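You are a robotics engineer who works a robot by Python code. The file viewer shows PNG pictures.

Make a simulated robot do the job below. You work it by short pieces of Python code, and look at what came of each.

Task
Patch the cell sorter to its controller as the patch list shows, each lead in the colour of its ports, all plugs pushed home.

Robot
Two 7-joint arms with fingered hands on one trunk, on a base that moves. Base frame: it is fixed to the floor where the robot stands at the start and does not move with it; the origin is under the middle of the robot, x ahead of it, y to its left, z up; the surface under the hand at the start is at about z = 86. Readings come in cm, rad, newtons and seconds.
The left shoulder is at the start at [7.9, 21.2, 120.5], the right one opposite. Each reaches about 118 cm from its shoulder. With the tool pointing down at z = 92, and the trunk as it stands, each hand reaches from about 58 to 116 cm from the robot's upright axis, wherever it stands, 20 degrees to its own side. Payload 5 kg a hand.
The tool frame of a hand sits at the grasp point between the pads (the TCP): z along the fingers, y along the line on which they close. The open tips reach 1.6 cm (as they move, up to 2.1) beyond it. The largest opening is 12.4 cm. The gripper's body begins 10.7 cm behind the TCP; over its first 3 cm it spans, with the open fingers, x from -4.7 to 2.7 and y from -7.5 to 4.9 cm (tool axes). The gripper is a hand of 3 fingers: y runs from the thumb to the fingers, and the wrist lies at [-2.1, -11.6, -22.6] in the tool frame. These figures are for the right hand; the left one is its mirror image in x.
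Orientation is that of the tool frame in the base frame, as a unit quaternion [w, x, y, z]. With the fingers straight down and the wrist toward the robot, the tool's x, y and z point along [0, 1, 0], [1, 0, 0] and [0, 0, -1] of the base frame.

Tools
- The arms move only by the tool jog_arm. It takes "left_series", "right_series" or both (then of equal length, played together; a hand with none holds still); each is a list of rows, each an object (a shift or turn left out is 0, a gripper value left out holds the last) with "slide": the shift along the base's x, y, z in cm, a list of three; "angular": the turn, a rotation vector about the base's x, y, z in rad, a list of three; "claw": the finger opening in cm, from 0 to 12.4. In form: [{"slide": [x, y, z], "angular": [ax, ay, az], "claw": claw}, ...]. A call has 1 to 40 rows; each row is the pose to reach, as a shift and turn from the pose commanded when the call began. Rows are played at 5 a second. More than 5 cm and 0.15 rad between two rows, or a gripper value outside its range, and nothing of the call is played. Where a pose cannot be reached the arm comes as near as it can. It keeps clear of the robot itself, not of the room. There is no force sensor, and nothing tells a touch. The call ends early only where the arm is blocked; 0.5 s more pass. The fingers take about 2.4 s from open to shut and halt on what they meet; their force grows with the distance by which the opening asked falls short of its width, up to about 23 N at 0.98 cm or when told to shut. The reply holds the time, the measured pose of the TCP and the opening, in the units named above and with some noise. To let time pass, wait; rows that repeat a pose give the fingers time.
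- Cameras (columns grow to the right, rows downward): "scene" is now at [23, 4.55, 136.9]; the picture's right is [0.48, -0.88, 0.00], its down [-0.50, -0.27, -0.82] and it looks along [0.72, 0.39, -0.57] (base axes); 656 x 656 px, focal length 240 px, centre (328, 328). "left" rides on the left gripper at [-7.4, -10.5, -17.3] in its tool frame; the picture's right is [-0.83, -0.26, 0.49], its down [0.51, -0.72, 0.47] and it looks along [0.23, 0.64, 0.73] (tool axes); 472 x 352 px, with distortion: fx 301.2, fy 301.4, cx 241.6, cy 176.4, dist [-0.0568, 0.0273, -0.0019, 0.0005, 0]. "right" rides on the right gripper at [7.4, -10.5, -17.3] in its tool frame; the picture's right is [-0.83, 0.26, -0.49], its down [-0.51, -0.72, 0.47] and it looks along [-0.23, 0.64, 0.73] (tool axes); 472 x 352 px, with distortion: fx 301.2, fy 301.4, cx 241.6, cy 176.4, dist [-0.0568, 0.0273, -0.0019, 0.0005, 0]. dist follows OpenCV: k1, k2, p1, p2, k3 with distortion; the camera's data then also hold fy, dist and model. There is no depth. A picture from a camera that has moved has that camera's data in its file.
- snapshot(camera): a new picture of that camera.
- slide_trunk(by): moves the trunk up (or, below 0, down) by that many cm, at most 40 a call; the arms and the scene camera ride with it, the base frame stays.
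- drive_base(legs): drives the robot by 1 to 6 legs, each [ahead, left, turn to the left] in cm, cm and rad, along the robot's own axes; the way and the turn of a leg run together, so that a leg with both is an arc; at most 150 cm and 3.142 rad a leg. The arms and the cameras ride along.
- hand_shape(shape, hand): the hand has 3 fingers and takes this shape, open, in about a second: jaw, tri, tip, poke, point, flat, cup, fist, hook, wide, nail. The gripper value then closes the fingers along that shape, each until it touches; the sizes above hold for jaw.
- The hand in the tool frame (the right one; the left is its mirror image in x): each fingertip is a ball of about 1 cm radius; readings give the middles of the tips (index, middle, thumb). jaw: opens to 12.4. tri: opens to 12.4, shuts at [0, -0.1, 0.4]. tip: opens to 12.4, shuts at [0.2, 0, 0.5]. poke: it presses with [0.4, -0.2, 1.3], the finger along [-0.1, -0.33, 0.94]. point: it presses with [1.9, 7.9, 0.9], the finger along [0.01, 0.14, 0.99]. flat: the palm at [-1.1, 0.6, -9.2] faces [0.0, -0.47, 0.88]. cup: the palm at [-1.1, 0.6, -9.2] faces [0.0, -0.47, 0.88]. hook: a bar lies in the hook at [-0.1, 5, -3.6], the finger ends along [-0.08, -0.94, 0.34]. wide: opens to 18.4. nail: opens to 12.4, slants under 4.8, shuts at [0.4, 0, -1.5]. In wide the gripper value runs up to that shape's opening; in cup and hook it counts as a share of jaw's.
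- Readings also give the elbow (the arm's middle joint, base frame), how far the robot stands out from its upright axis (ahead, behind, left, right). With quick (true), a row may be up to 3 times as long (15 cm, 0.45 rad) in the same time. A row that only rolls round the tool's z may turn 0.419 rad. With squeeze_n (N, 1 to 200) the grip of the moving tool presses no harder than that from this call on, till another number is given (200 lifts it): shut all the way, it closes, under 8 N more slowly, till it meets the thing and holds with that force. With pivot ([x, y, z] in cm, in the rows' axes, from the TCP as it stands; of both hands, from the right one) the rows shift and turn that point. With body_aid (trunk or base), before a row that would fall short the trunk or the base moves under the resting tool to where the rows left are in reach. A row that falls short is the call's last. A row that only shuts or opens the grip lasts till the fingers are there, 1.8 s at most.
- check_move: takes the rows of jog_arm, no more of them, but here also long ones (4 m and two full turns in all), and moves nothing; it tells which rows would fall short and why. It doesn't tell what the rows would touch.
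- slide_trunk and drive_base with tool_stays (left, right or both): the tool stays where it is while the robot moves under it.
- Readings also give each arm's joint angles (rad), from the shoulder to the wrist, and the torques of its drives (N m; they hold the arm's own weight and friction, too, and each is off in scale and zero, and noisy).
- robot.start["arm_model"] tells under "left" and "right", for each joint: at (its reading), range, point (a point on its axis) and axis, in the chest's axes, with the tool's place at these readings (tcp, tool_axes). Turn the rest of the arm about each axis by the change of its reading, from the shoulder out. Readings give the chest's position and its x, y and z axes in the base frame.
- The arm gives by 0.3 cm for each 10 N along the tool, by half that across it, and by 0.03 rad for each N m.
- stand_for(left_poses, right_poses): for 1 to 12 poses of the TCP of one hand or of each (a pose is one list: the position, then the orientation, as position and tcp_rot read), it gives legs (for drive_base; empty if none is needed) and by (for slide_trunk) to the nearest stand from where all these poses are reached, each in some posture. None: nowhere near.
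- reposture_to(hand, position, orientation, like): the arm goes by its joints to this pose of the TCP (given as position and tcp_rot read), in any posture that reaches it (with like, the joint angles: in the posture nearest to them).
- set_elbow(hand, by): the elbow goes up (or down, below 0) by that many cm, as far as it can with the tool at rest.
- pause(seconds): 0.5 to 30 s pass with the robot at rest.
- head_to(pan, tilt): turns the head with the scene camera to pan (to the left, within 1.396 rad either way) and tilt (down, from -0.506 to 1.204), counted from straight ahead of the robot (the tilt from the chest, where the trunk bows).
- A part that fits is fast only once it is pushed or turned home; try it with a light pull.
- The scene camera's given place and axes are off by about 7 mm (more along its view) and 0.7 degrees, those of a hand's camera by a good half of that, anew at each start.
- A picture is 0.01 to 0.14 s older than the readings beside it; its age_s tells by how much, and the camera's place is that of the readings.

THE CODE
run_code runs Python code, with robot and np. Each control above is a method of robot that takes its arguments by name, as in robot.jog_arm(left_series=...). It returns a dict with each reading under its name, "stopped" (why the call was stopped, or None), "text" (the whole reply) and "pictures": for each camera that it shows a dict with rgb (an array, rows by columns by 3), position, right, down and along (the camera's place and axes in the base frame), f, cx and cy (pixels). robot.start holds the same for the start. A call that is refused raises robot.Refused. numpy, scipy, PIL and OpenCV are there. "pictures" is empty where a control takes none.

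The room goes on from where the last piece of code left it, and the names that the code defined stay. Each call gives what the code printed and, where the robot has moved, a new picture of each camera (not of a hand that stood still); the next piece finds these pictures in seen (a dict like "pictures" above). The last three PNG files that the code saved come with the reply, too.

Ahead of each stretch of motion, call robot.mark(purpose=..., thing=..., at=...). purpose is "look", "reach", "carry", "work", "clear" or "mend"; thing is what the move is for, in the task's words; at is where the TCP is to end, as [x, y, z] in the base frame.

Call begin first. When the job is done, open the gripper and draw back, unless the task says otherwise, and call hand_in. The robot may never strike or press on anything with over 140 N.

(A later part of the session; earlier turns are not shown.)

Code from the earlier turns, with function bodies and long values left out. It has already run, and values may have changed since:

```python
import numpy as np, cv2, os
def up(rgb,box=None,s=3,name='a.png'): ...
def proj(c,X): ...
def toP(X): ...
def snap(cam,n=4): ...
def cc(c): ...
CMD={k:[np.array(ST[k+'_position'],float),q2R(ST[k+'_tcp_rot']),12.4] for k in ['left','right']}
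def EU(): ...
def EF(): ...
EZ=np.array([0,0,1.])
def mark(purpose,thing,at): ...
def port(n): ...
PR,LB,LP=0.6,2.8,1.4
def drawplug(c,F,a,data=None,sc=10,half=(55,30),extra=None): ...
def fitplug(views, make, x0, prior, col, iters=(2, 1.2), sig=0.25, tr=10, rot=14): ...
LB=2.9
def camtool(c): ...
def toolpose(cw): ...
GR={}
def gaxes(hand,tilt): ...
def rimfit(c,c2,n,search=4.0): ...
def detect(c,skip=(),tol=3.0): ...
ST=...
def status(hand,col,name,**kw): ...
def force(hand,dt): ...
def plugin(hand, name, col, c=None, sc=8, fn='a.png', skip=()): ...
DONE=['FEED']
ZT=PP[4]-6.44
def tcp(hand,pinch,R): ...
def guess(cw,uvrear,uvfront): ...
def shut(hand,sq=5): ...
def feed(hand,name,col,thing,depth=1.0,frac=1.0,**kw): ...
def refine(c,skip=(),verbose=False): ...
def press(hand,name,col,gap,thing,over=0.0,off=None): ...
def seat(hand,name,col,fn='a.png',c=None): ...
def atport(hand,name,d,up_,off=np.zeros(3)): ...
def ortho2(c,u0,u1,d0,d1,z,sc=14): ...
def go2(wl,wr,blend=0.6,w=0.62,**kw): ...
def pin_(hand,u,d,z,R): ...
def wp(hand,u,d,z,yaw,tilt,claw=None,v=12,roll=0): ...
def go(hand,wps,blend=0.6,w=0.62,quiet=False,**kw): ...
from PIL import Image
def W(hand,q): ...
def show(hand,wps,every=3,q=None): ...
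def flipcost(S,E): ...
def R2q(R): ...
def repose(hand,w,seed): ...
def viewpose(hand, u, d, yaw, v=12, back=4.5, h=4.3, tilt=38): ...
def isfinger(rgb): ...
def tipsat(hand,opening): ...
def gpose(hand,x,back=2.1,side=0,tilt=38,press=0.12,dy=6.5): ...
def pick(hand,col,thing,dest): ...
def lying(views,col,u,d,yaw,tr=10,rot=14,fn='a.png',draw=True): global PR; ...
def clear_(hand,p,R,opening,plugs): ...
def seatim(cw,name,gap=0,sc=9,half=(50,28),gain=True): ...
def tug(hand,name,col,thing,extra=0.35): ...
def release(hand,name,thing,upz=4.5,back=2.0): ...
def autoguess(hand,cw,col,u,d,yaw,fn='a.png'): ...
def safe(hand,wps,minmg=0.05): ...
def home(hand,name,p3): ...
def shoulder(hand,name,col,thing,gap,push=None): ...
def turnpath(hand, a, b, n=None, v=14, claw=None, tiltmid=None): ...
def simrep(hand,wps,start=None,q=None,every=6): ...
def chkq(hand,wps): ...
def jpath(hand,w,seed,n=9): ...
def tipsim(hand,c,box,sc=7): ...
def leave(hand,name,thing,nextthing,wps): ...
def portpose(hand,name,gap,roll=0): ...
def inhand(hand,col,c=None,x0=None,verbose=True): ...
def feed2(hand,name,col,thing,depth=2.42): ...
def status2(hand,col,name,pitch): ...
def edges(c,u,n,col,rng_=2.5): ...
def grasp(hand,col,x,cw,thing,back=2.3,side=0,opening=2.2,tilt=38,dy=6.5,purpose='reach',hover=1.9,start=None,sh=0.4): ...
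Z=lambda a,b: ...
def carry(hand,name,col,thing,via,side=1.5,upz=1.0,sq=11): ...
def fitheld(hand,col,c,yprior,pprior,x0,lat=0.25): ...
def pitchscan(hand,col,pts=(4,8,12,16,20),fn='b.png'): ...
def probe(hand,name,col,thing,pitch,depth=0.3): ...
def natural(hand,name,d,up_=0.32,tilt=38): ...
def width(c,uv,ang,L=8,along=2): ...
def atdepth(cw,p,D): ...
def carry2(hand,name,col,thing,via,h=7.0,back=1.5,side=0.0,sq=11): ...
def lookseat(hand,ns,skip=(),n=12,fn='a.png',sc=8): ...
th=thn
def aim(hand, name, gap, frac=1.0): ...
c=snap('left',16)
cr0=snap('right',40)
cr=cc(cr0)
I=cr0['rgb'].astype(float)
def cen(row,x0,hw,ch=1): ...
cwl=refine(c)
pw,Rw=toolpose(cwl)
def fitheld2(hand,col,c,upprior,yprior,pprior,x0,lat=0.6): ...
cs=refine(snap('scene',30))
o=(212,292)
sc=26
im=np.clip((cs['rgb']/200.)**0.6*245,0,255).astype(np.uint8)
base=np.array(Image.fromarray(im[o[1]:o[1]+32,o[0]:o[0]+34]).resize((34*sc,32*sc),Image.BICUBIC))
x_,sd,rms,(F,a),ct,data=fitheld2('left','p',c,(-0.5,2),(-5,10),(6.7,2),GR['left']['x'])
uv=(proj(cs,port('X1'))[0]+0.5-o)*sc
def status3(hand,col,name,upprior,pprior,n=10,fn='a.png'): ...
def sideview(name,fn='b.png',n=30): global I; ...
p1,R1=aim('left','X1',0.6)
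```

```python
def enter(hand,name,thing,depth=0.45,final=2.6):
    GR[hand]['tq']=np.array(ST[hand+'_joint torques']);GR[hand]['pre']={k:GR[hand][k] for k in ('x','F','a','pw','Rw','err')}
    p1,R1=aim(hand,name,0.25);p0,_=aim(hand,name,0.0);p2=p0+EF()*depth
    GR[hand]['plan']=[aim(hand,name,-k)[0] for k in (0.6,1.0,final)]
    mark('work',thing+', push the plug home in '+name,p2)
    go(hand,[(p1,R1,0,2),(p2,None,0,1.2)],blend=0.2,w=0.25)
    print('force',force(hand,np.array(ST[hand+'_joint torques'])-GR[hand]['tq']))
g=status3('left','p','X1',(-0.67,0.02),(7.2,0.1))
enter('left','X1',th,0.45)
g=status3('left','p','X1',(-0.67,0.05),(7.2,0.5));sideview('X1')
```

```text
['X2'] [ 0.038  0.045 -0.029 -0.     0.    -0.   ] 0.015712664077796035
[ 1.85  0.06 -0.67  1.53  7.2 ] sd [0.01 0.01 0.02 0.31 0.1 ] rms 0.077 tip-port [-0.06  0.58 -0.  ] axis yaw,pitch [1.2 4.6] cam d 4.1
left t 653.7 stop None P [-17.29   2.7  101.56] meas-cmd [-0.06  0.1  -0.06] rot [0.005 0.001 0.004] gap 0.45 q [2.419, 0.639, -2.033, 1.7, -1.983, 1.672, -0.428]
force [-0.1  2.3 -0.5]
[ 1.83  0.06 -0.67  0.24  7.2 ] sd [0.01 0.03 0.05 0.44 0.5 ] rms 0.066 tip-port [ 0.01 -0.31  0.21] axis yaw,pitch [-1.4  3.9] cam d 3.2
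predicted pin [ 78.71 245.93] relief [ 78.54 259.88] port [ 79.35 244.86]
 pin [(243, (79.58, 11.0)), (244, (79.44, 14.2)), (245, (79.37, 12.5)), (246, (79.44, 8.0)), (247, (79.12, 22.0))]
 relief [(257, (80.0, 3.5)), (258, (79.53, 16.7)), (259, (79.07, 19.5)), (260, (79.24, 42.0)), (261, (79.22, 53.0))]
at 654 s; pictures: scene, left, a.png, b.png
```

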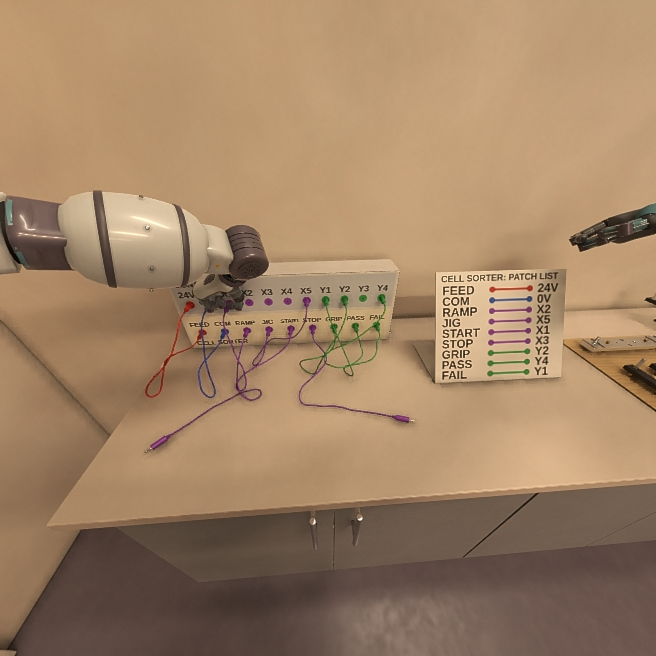

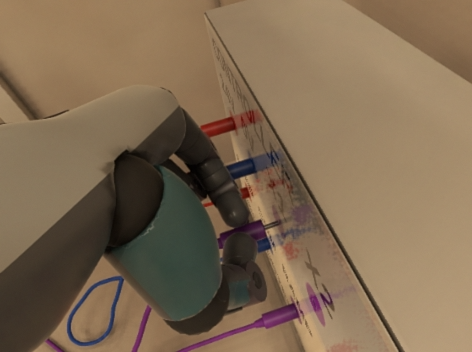

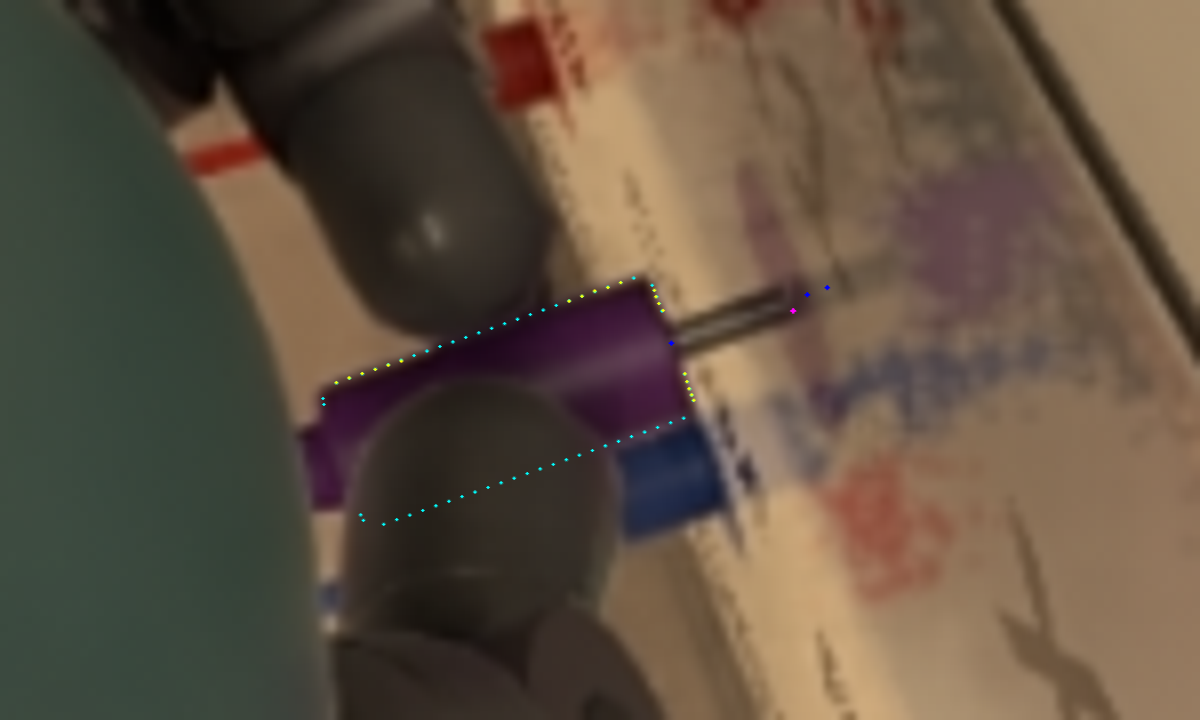

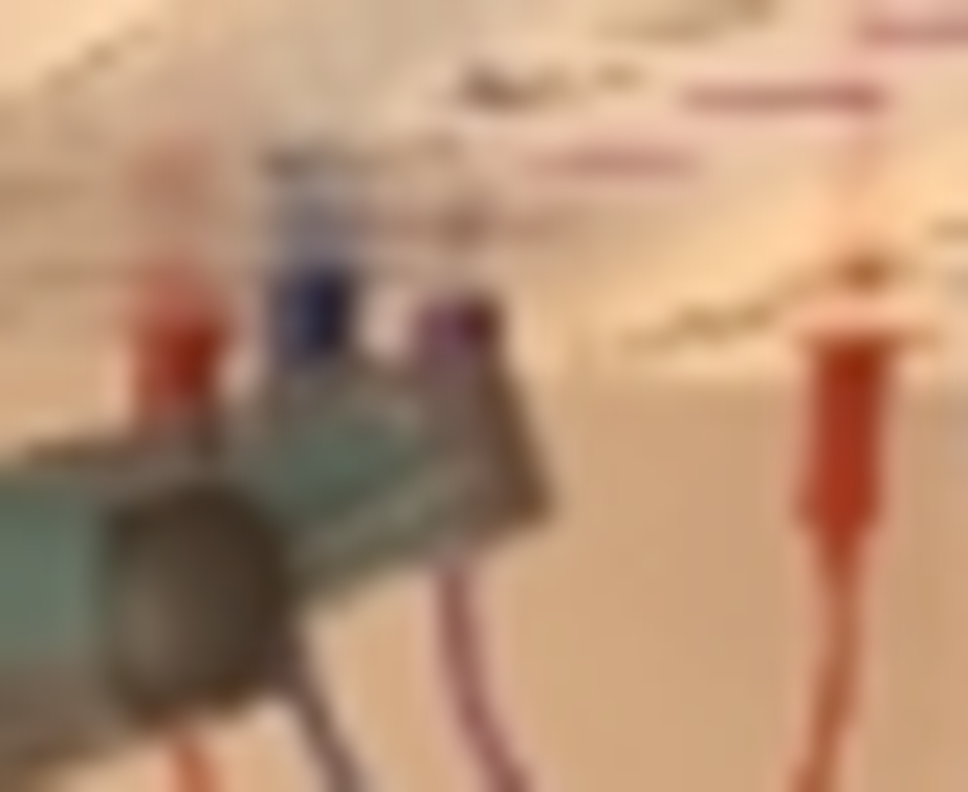

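```python
pl=GR['left']['plan']
mark('work',th+', push the plug home in X1',pl[2])
go('left',[(pl[0],None,0,1.2),(pl[1],None,0,1.5)],blend=0.2)
print('force',force('left',np.array(ST['left_joint torques'])-GR['left']['tq']))
g=status3('left','p','X1',(-0.67,0.05),(3.5,1))
if g['err'][1]<-0.5 and g['x'][0]>1.5:
    go('left',[(pl[2],None,0,1.7)],blend=0.2,squeeze_n=200)
    print('force',force('left',np.array(ST['left_joint torques'])-GR['left']['tq']),ST['left_fingertips'])
    cw=lookseat('left',['24V','0V','X1','RAMP'],('X1',),fn='b.png');print(toP(cw['position']))
```

```text
left t 655.0 stop None P [-17.16   2.13 101.78] meas-cmd [ 0.06  0.07 -0.06] rot [0.003 0.001 0.002] gap 0.37 q [2.417, 0.632, -2.032, 1.681, -1.983, 1.669, -0.44]
force [-0.3  4.1 -0.3]
[ 1.76  0.11 -0.67  0.33  3.5 ] sd [0.01 0.03 0.05 0.66 0.97] rms 0.073 tip-port [-0.13 -0.73 -0.01] axis yaw,pitch [-1.1  0.1] cam d 2.6
left t 656.7 stop None P [-17.41   1.86 102.05] meas-cmd [-0.18  1.41  0.21] rot [ 0.001 -0.019  0.036] gap 0.01 q [2.405, 0.62, -2.026, 1.653, -1.981, 1.672, -0.415]
force [ 4.1 34.6  2. ] [[-0.93, -0.02, -2.05], [1.26, -0.25, -7.08], [-0.23, -1.49, -1.52]]
['X2'] [-0.079  0.056 -0.014 -0.    -0.     0.   ] 0.02570512756642529
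[ -6.6     1.635 121.017]
at 658 s; pictures: scene, left, a.png, b.png
```

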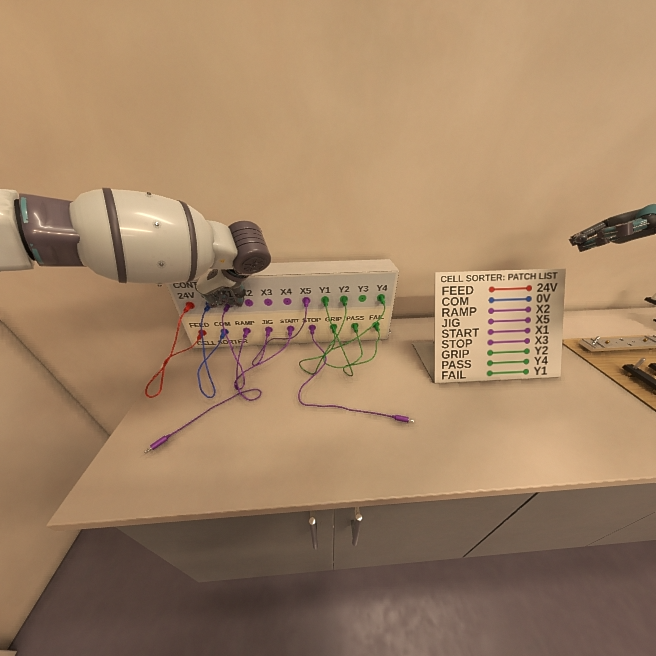

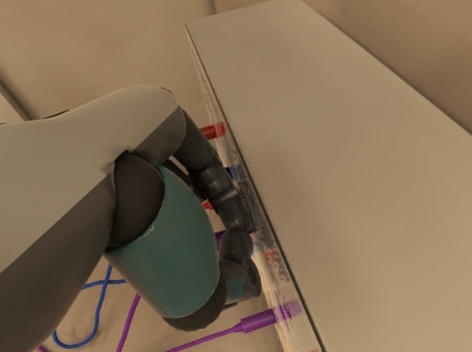

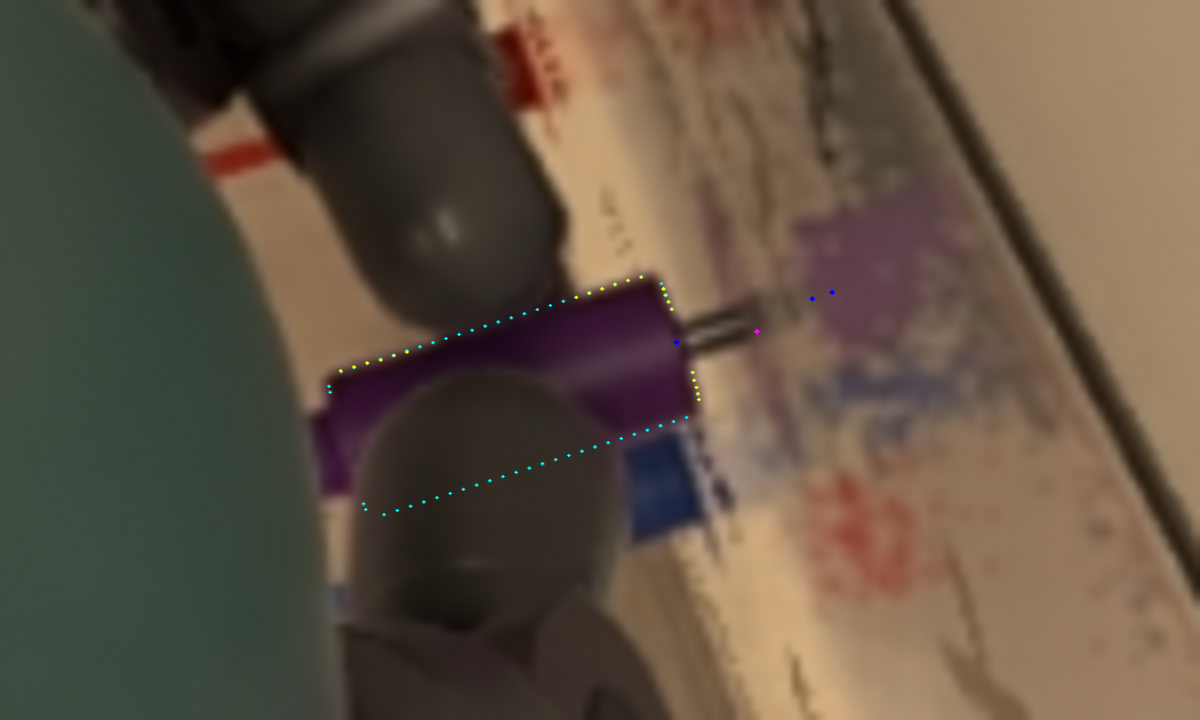

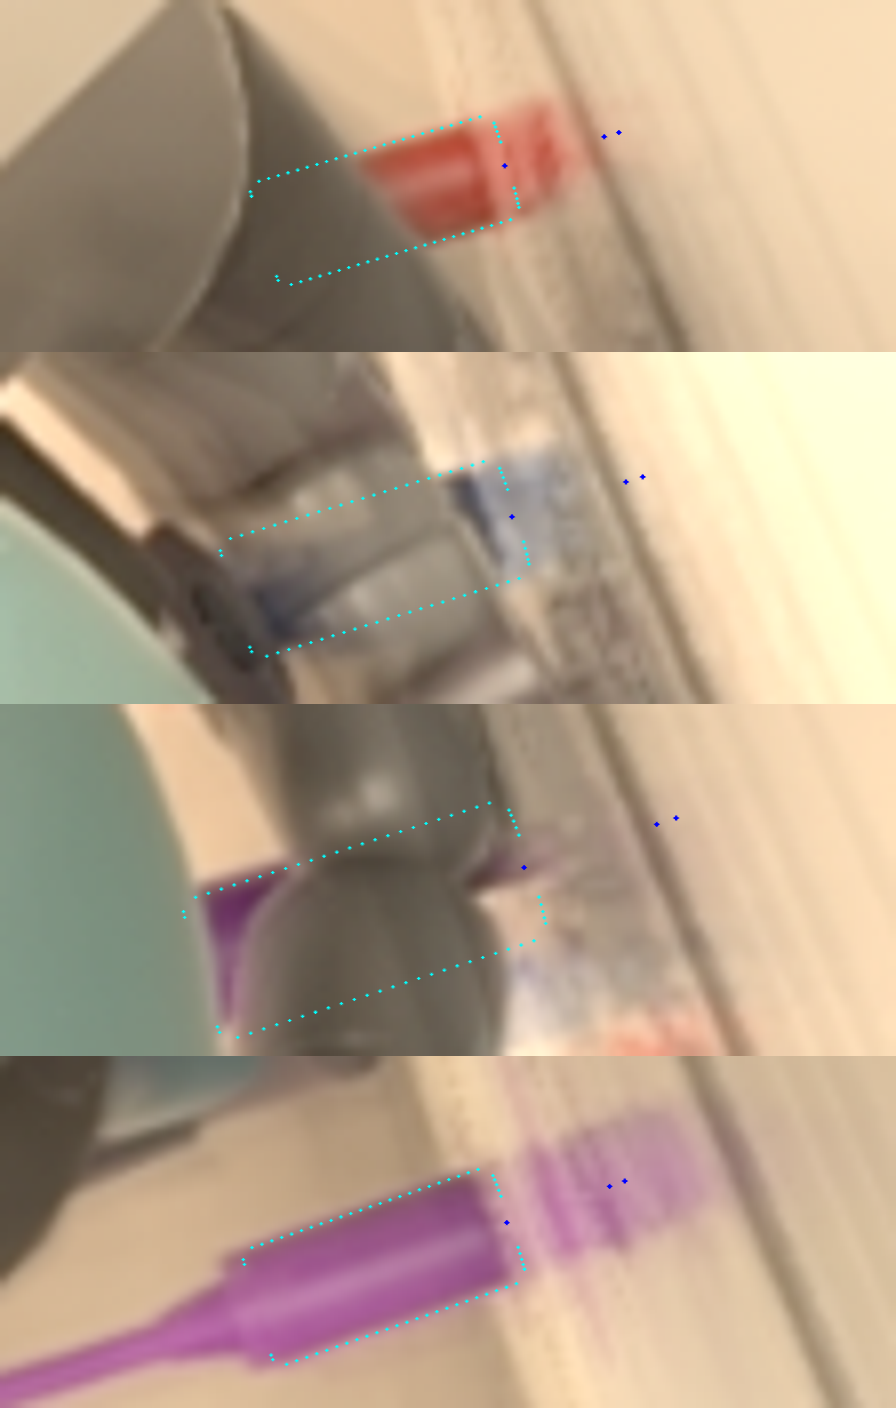

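```python
p=CMD['left'][0].copy();pe=p-EF()*1.6+EZ*0.25
mark('mend',th+', let go of the half-seated plug in X1',pe)
go('left',[(pe,None,0,4),(None,None,2.2,4,0.6),(pe-EF()*0.9,None,2.2,3)],blend=0.2,squeeze_n=11)
print(ST['left_fingertips'],force('left',np.array(ST['left_joint torques'])-GR['left']['tq']))
cw=refine(snap('left',10),skip=('X1',),verbose=True);print(toP(cw['position']))
Image.fromarray(np.vstack([seatim(cw,'X1',gap=k,sc=8,half=(56,26)) for k in (0.0,0.6)])).save('a.png')
c0=snap('right',20);up(np.clip((c0['rgb']/160.)**0.8*235,0,255).astype(np.uint8),(59,234,103,270),22,'b.png')
```

```text
left t 660.4 stop None P [-17.15   3.05 102.16] meas-cmd [0.08 0.1  0.07] rot [0.005 0.001 0.   ] gap 2.17 q [2.421, 0.644, -2.025, 1.709, -1.984, 1.682, -0.428]
[[-0.51, 2.02, -1.54], [1.25, -0.36, -5.68], [-0.38, -2.14, -1.66]] [-0.8  0.2 -1.1]
['X2'] [-0.028  0.051 -0.014 -0.    -0.     0.   ] 0.017843671799994354
[ -6.781   3.489 120.958]
at 660 s; pictures: scene, left, a.png, b.png
```

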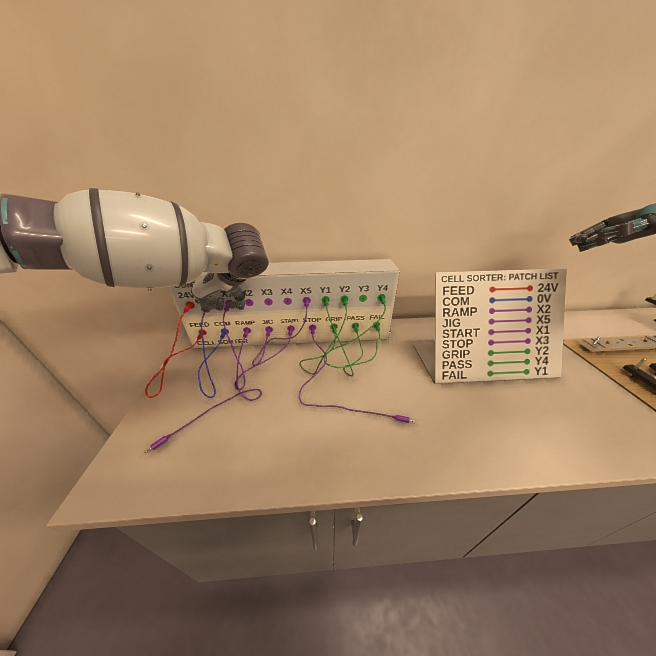

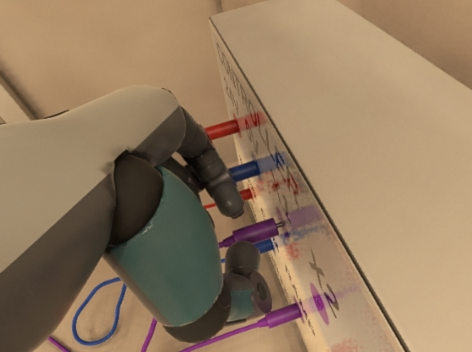

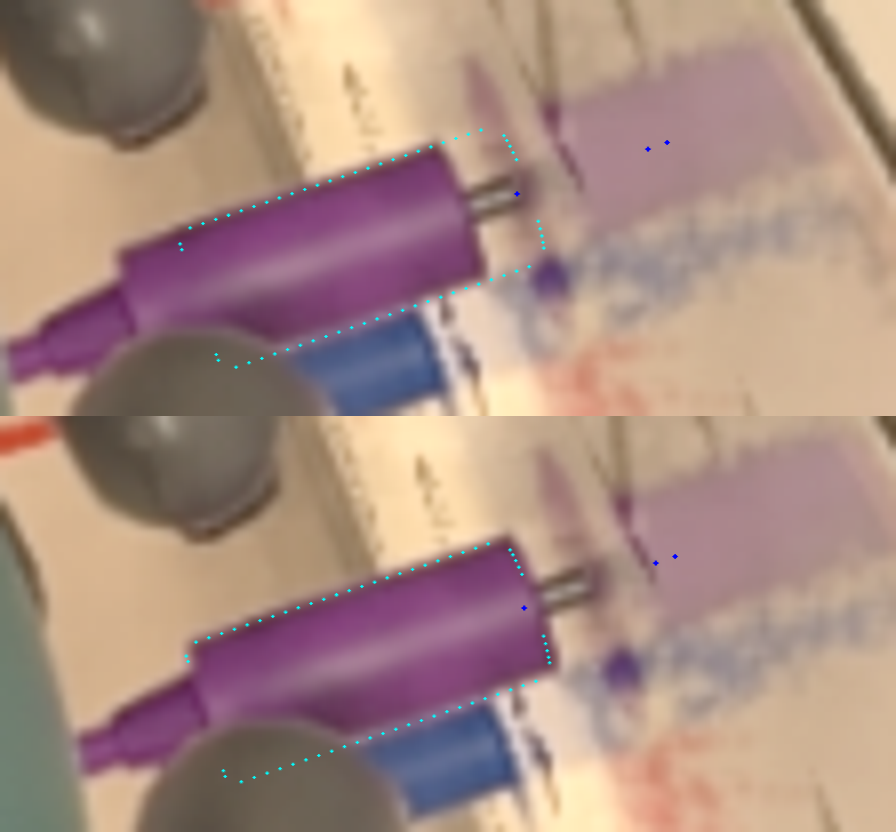

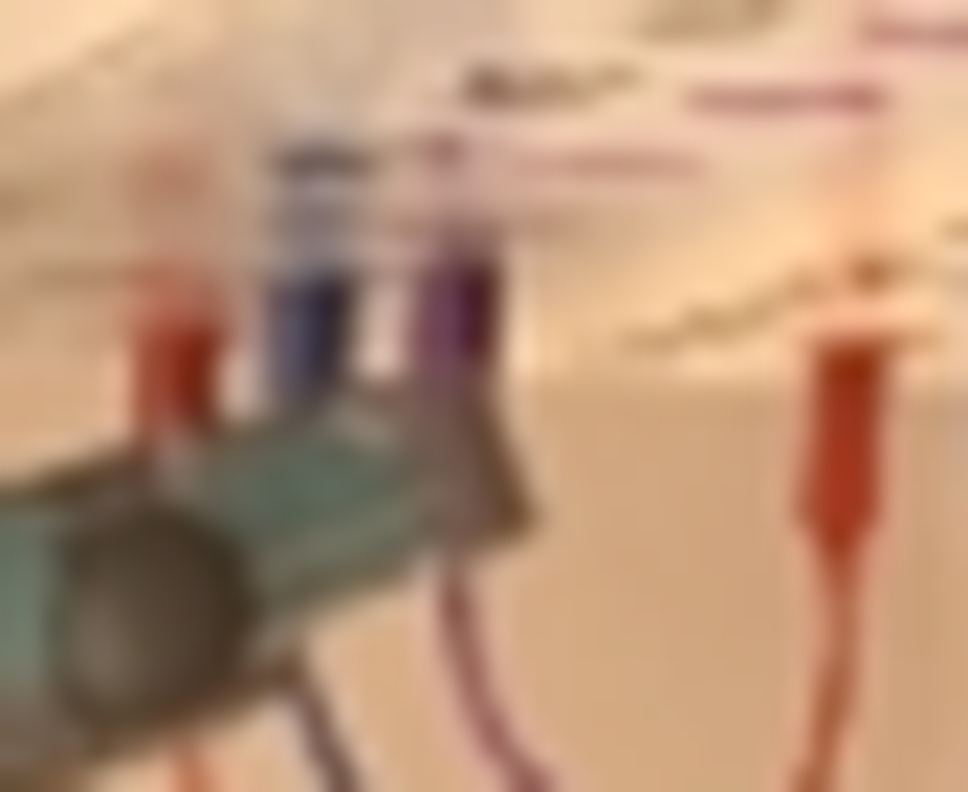

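```python
pn,Rn=natural('left','X1',2.9,0.25)
pw,Rw=toolpose(cw);off=0.7*(CMD['left'][0]-pw);print(off.round(2))
Wn=[(pn+off,Rn,2.2,3)]
mark('mend',th+', grip the half-seated plug in X1 anew',pn+off)
if safe('left',Wn):
    go('left',Wn,blend=0.2,w=0.35);GR['left']=dict(tilt=38,tq=np.array(ST['left_joint torques']),x=np.array([2.3,0.05,-0.3,-6.8,0]))
    shut('left',11)
    cw=refine(snap('left',10),skip=('X1',),verbose=True);Image.fromarray(seatim(cw,'X1',gap=0.55)).save('a.png')
    pw,Rw=toolpose(cw);t=np.array(ST['left_fingertips']);print([(toP(pw+Rw@k)-toP(port('X1'))).round(2) for k in (t[0],t[2])],force('left',np.array(ST['left_joint torques'])-GR['left']['tq']))
```

```text
[ 0.02  0.06 -0.03]
6 rows; every row is in reach
left fingertips at the last pose, as now bent (base frame): [[82.5, 72.5, 102.9], [79.8, 68.6, 105.1], [84.0, 68.5, 102.9]]
sim: err 0.0 margin 0.26 |q2| range 0.65 0.66 elbow z min 130 q end [ 2.35  0.65 -2.    1.78 -2.17  1.75 -0.1 ]
left t 661.9 stop None P [-17.49   2.41 101.4 ] meas-cmd [ 0.04  0.01 -0.03] rot [-0.001  0.001  0.001] gap 2.17 q [2.405, 0.634, -2.059, 1.775, -2.131, 1.712, -0.086]
shut: t 663.9 gap 0.59 [[-0.58, 0.88, -1.42], [1.22, -0.5, -6.37], [-0.28, -1.77, -1.7]]
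['X2'] [ 0.044  0.063 -0.038 -0.     0.    -0.   ] 0.02105686147274355
[array([-1.2 ,  2.88,  0.26]), array([1.48, 2.96, 0.3 ])] [ 0.4 -0.5  0.3]
at 664 s; pictures: scene, left, a.png
```

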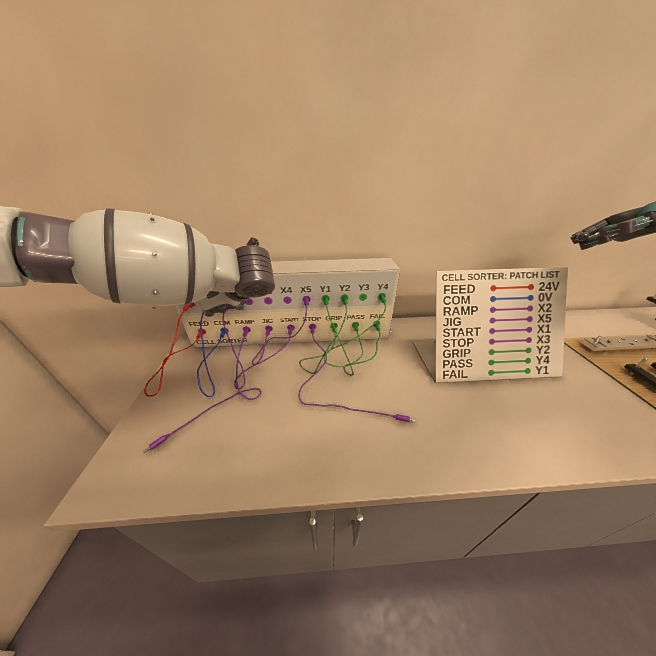

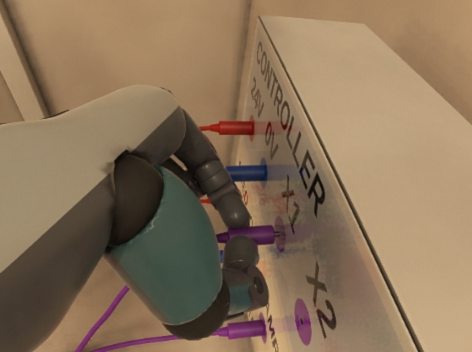

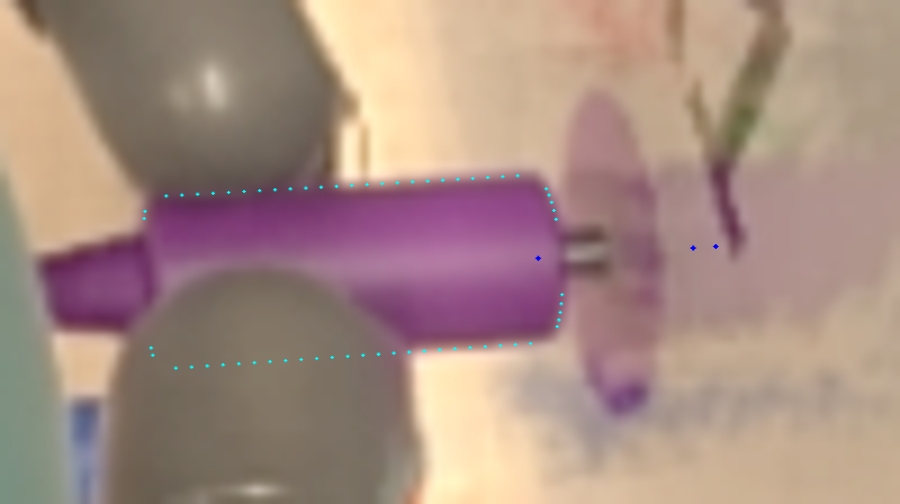

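```python
p=CMD['left'][0]+EF()*1.7
mark('work',th+', push the plug home in X1',p)
go('left',[(None,None,0,1,0.2),(p,None,0,1.5)],blend=0.2,squeeze_n=200)
print('force',force('left',np.array(ST['left_joint torques'])-GR['left']['tq']),ST['left_fingertips'])
cw=lookseat('left',['24V','X1','RAMP'],('X1',),fn='a.png');print(toP(cw['position']))
```

```text
left t 665.8 stop None P [-17.34   1.58 101.49] meas-cmd [0.19 0.87 0.06] rot [ 0.     0.003 -0.003] gap 0.34 q [2.398, 0.621, -2.056, 1.742, -2.133, 1.698, -0.106]
force [-1.4 19.2  0.5] [[-0.53, 0.91, -1.38], [1.2, -0.38, -7.05], [0.04, -1.63, -1.69]]
['X2'] [ 0.023  0.005 -0.006 -0.     0.    -0.   ] 0.007846667984779288
[ -6.718   5.333 119.799]
at 666 s; pictures: scene, left, a.png
```

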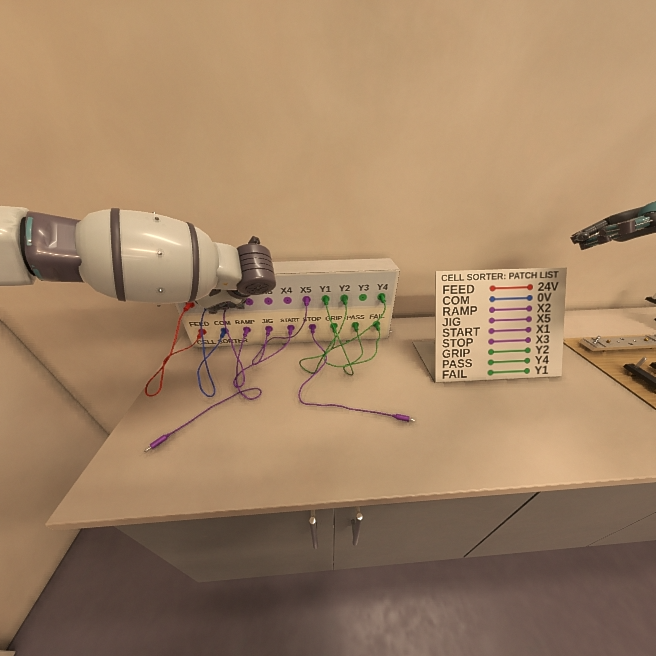

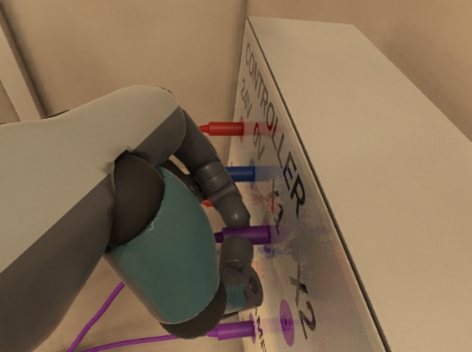

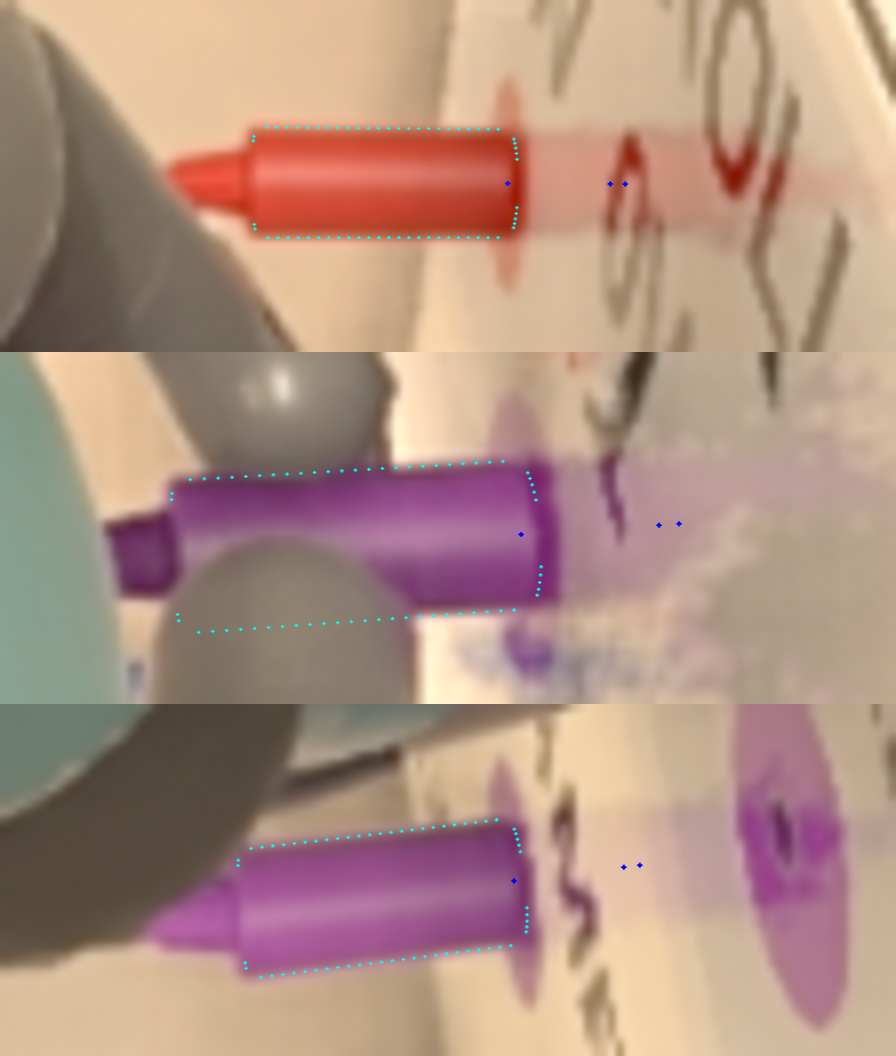

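```python
im_=tug('left','X1','p',th,0.4)
cw=lookseat('left',['24V','X1','RAMP'],('X1',))
cs=refine(snap('scene',8));Image.fromarray(ortho2(cs,-45,45,-2,50,ZT+0.4,14)).save('b.png')
```

```text
left t 667.0 stop None P [-17.53   1.84 101.41] meas-cmd [-0.   -0.15 -0.02] rot [ 0.002  0.003 -0.   ] gap 0.31 q [2.4, 0.628, -2.054, 1.759, -2.133, 1.709, -0.098]
pull force [-0.3 -6.2 -0.9]
['X2'] [ 0.052  0.035 -0.025 -0.     0.    -0.   ] 0.017205517541981408
['X2'] [ 0.052  0.035 -0.025 -0.     0.    -0.   ] 0.01726090817169279
at 667 s; pictures: scene, right, a.png, b.png
```

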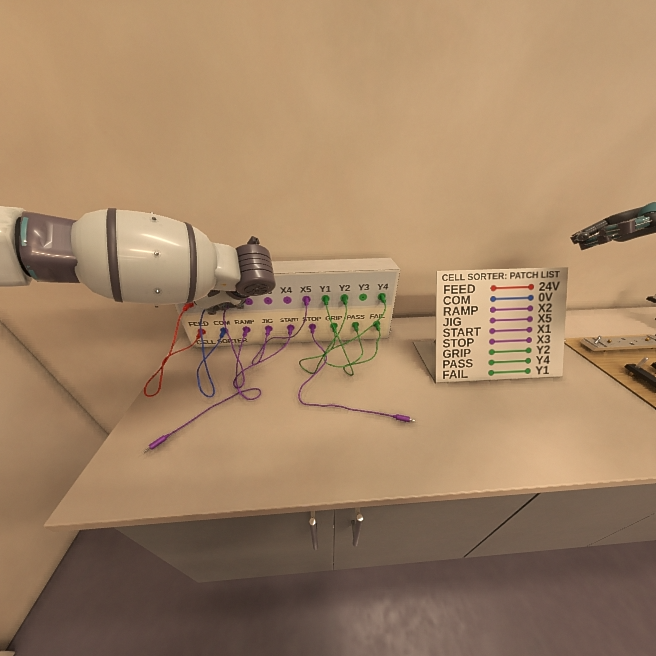

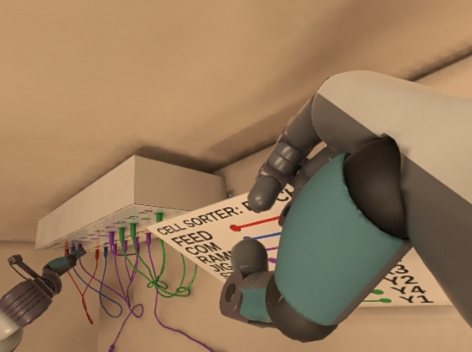

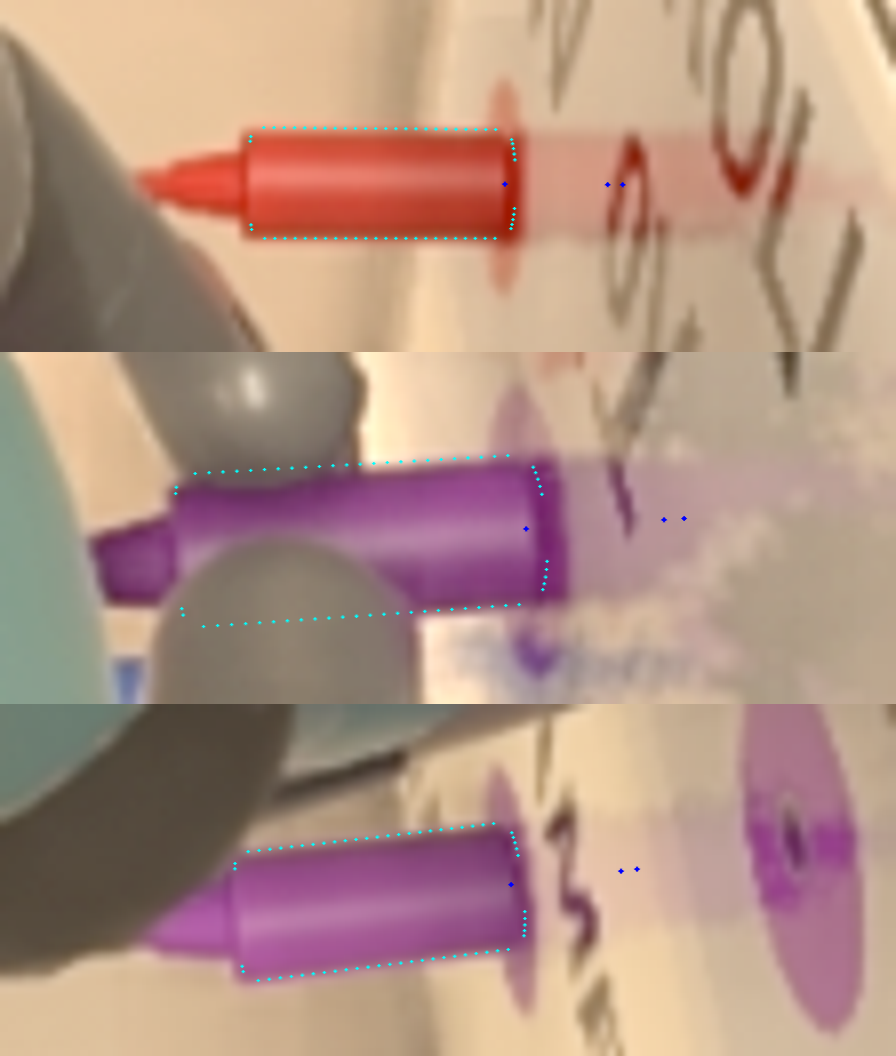

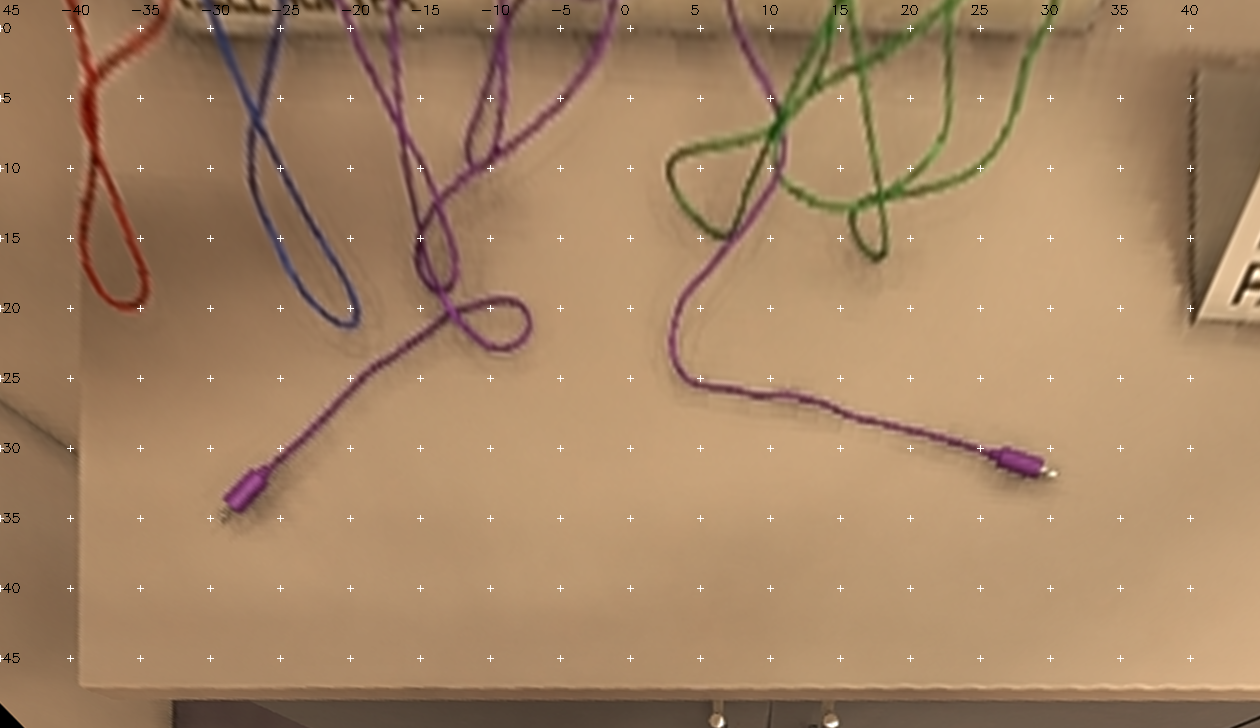

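```python
DONE.append('X1')
V=viewpose('left',-27.4,33.0,137)
Wl=[wp('left',-18,13,106,22,32,2.4,14),wp('left',-20.5,22,102,75,26,2.4,16),wp('left',-23,28,96,125,32,2.4,14),V]
thn='purple lead for RAMP, second plug'
ok=leave('left','X1',th,thn,Wl)
if ok:
    th=thn;cw=refine(snap('left',6),verbose=True);x=autoguess('left',cw,'p',-27.4,33.0,137,fn='b.png')
```

```text
30 rows; every row is in reach
left fingertips at the last pose, as now bent (base frame): [[55.1, 68.5, 90.5], [60.2, 68.0, 93.9], [56.3, 70.8, 90.4]]
sim: err 0.0 margin 0.04 |q2| range 0.58 0.88 elbow z min 120 q end [ 2.1   0.88 -1.92  1.55 -0.86  1.81  1.8 ]
left t 674.9 stop None P [-24.69  30.44  88.99] meas-cmd [ 0.02  0.15 -0.06] rot [-0.003  0.005 -0.   ] gap 2.34 q [2.295, 0.799, -2.238, 1.536, -0.721, 1.695, 1.677]
front face u,d,yaw [-28.23  34.44 135.83] sd [0.01 0.01 0.36] rms 0.29 n [30] edge excess px [0.81 0.05]
at 675 s; pictures: scene, left, b.png
```

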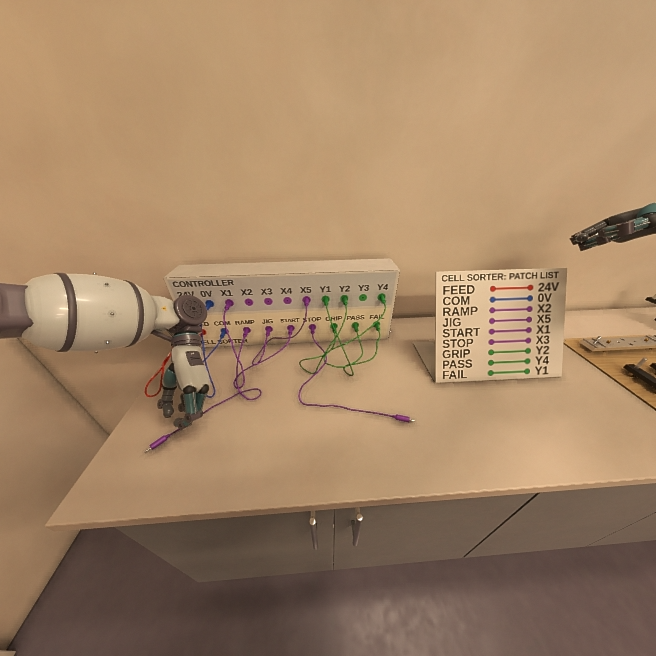

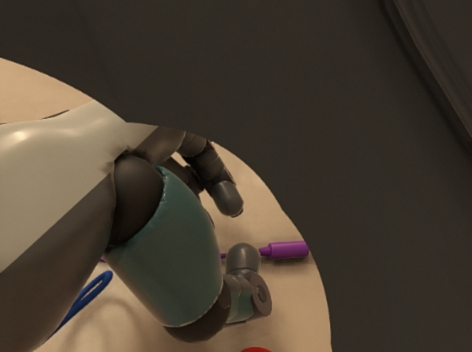

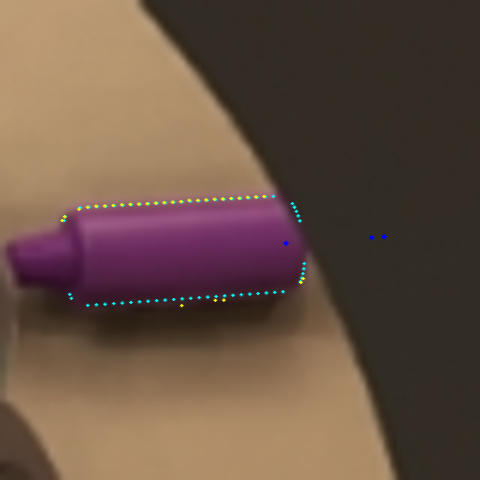

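```python
if grasp('left','p',x,cw,th,back=2.35,opening=2.2): pick('left','p',th,'X2')
```

```text
left t 677.0 stop None P [-26.95  33.4   85.48] meas-cmd [ 0.06  0.1  -0.03] rot [ 0.    -0.001  0.002] gap 2.24 q [2.264, 0.867, -2.236, 1.602, -0.796, 1.665, 1.665]
off [0.01 0.03 0.03] dz -0.03 [[-0.57, 2.12, -1.53], [1.22, -0.47, -5.66], [-0.42, -2.12, -1.71]]
shut: t 677.8 gap 1.28 [[-0.64, 1.31, -1.49], [1.22, -0.47, -5.66], [-0.44, -1.72, -1.72]]
left t 679.1 stop None P [-27.01  33.27  87.68] meas-cmd [ 0.01 -0.03 -0.03] rot [-0.002 -0.     0.002] gap 0.52 q [2.292, 0.881, -2.225, 1.62, -0.785, 1.691, 1.684]
in hand: ahead,y,up,yaw,pitch [ 2.11  0.08 -0.31 -6.88 -1.31] sd [0.02 0.02 0.03 0.4  0.98] rms 0.39 n 26 tips [[-0.63, 1.03, -1.44], [-0.35, -1.56, -1.5]]
at 679 s; pictures: scene, left, a.png
```

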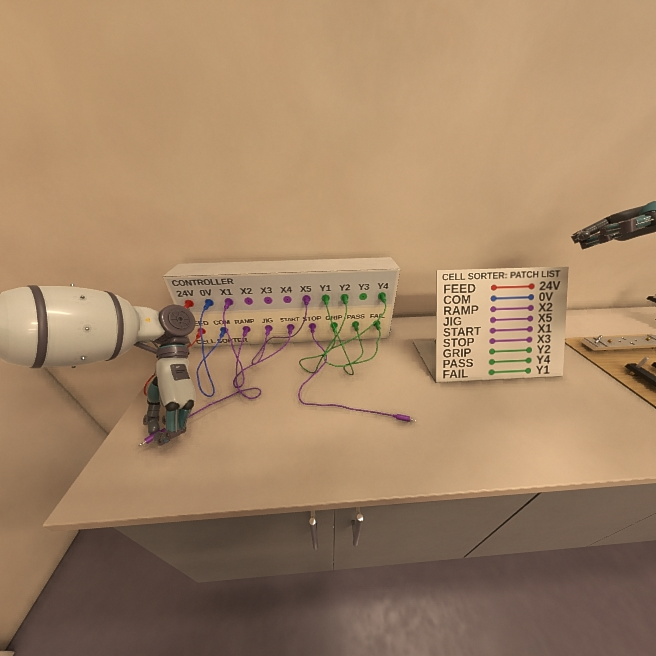

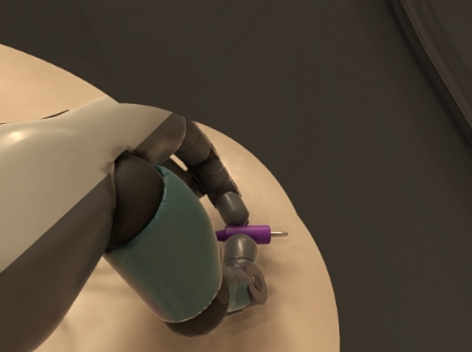

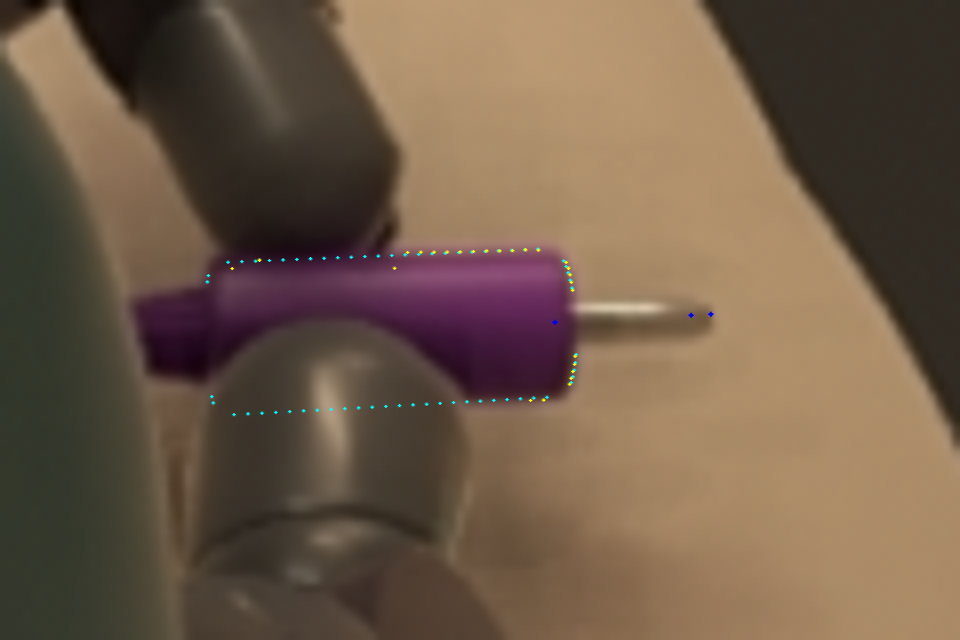

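```python
via=[wp('left',-25,31,92.5,122,30,0,9),wp('left',-20,25,99,72,25,0,14),wp('left',-13,17,105,24,31,0,14)]
g=carry('left','X2','p',th,via,side=0.5,upz=1.5)
if g is not None:
    c=snap('left',12)
    x_,sd,rms,_,_,_=fitheld2('left','p',c,(-0.35,1),(-6.8,3),(5,8),GR['left']['x']);print('free',x_.round(2),sd.round(2),round(rms,3))
    g=status3('left','p','X2',(-0.32,0.02),(GR['left']['x'][4],0.1));sideview('X2')
```

```text
28 rows; every row is in reach
left fingertips at the last pose, as now bent (base frame): [[83.0, 65.5, 102.9], [79.5, 62.3, 105.9], [83.8, 62.9, 102.9]]
sim: err 0.0 margin 0.05 |q2| range 0.53 0.93 elbow z min 121 q end [ 2.42  0.54 -2.05  1.8  -2.07  1.77  0.  ]
left t 685.1 stop None P [-11.6    4.23 101.3 ] meas-cmd [ 0.05  0.01 -0.22] rot [-0.001  0.003  0.001] gap 0.41 q [2.503, 0.49, -2.183, 1.796, -1.986, 1.672, 0.051]
in hand: ahead,y,up,yaw,pitch [ 2.17  0.15 -0.32 -6.92 -1.16] sd [0.02 0.03 0.03 0.41 1.49] rms 0.32 n 24 tips [[-0.63, 1.03, -1.44], [-0.35, -1.56, -1.5]]
['X2', 'X3'] [ 0.018  0.032 -0.026 -0.     0.     0.   ] 0.05031709285947272
tip-port u,d,z [-0.08  1.16 -0.24] axis yaw,pitch [ 0.3 -1.3] tool(cam)-cmd [ 0.01  0.01 -0.15]
free [  2.21   0.21  -0.44 -10.21   4.74] [0.1  0.15 0.22 2.35 3.51] 0.223
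['X2', 'X3'] [ 0.018  0.033 -0.024 -0.     0.     0.   ] 0.047238783466639234
[ 2.17  0.12 -0.32 -6.08 -1.16] sd [0.01 0.03 0.02 0.81 0.1 ] rms 0.26 tip-port [-0.1   1.17 -0.24] axis yaw,pitch [ 1.1 -1.3] cam d 8.1
predicted pin [ 86.89 248.38] relief [ 85.72 262.95] port [ 86.64 242.21]
 pin [(245, (86.35, 12.2)), (246, (86.46, 18.8)), (247, (86.57, 18.0)), (248, (86.59, 16.5)), (249, (86.99, 21.5))]
 relief [(260, (84.0, 0.7)), (261, (88.0, 1.0)), (262, (86.78, 14.5)), (263, (85.89, 20.0)), (264, (86.0, 6.3))]
at 685 s; pictures: scene, left, a.png, b.png
```

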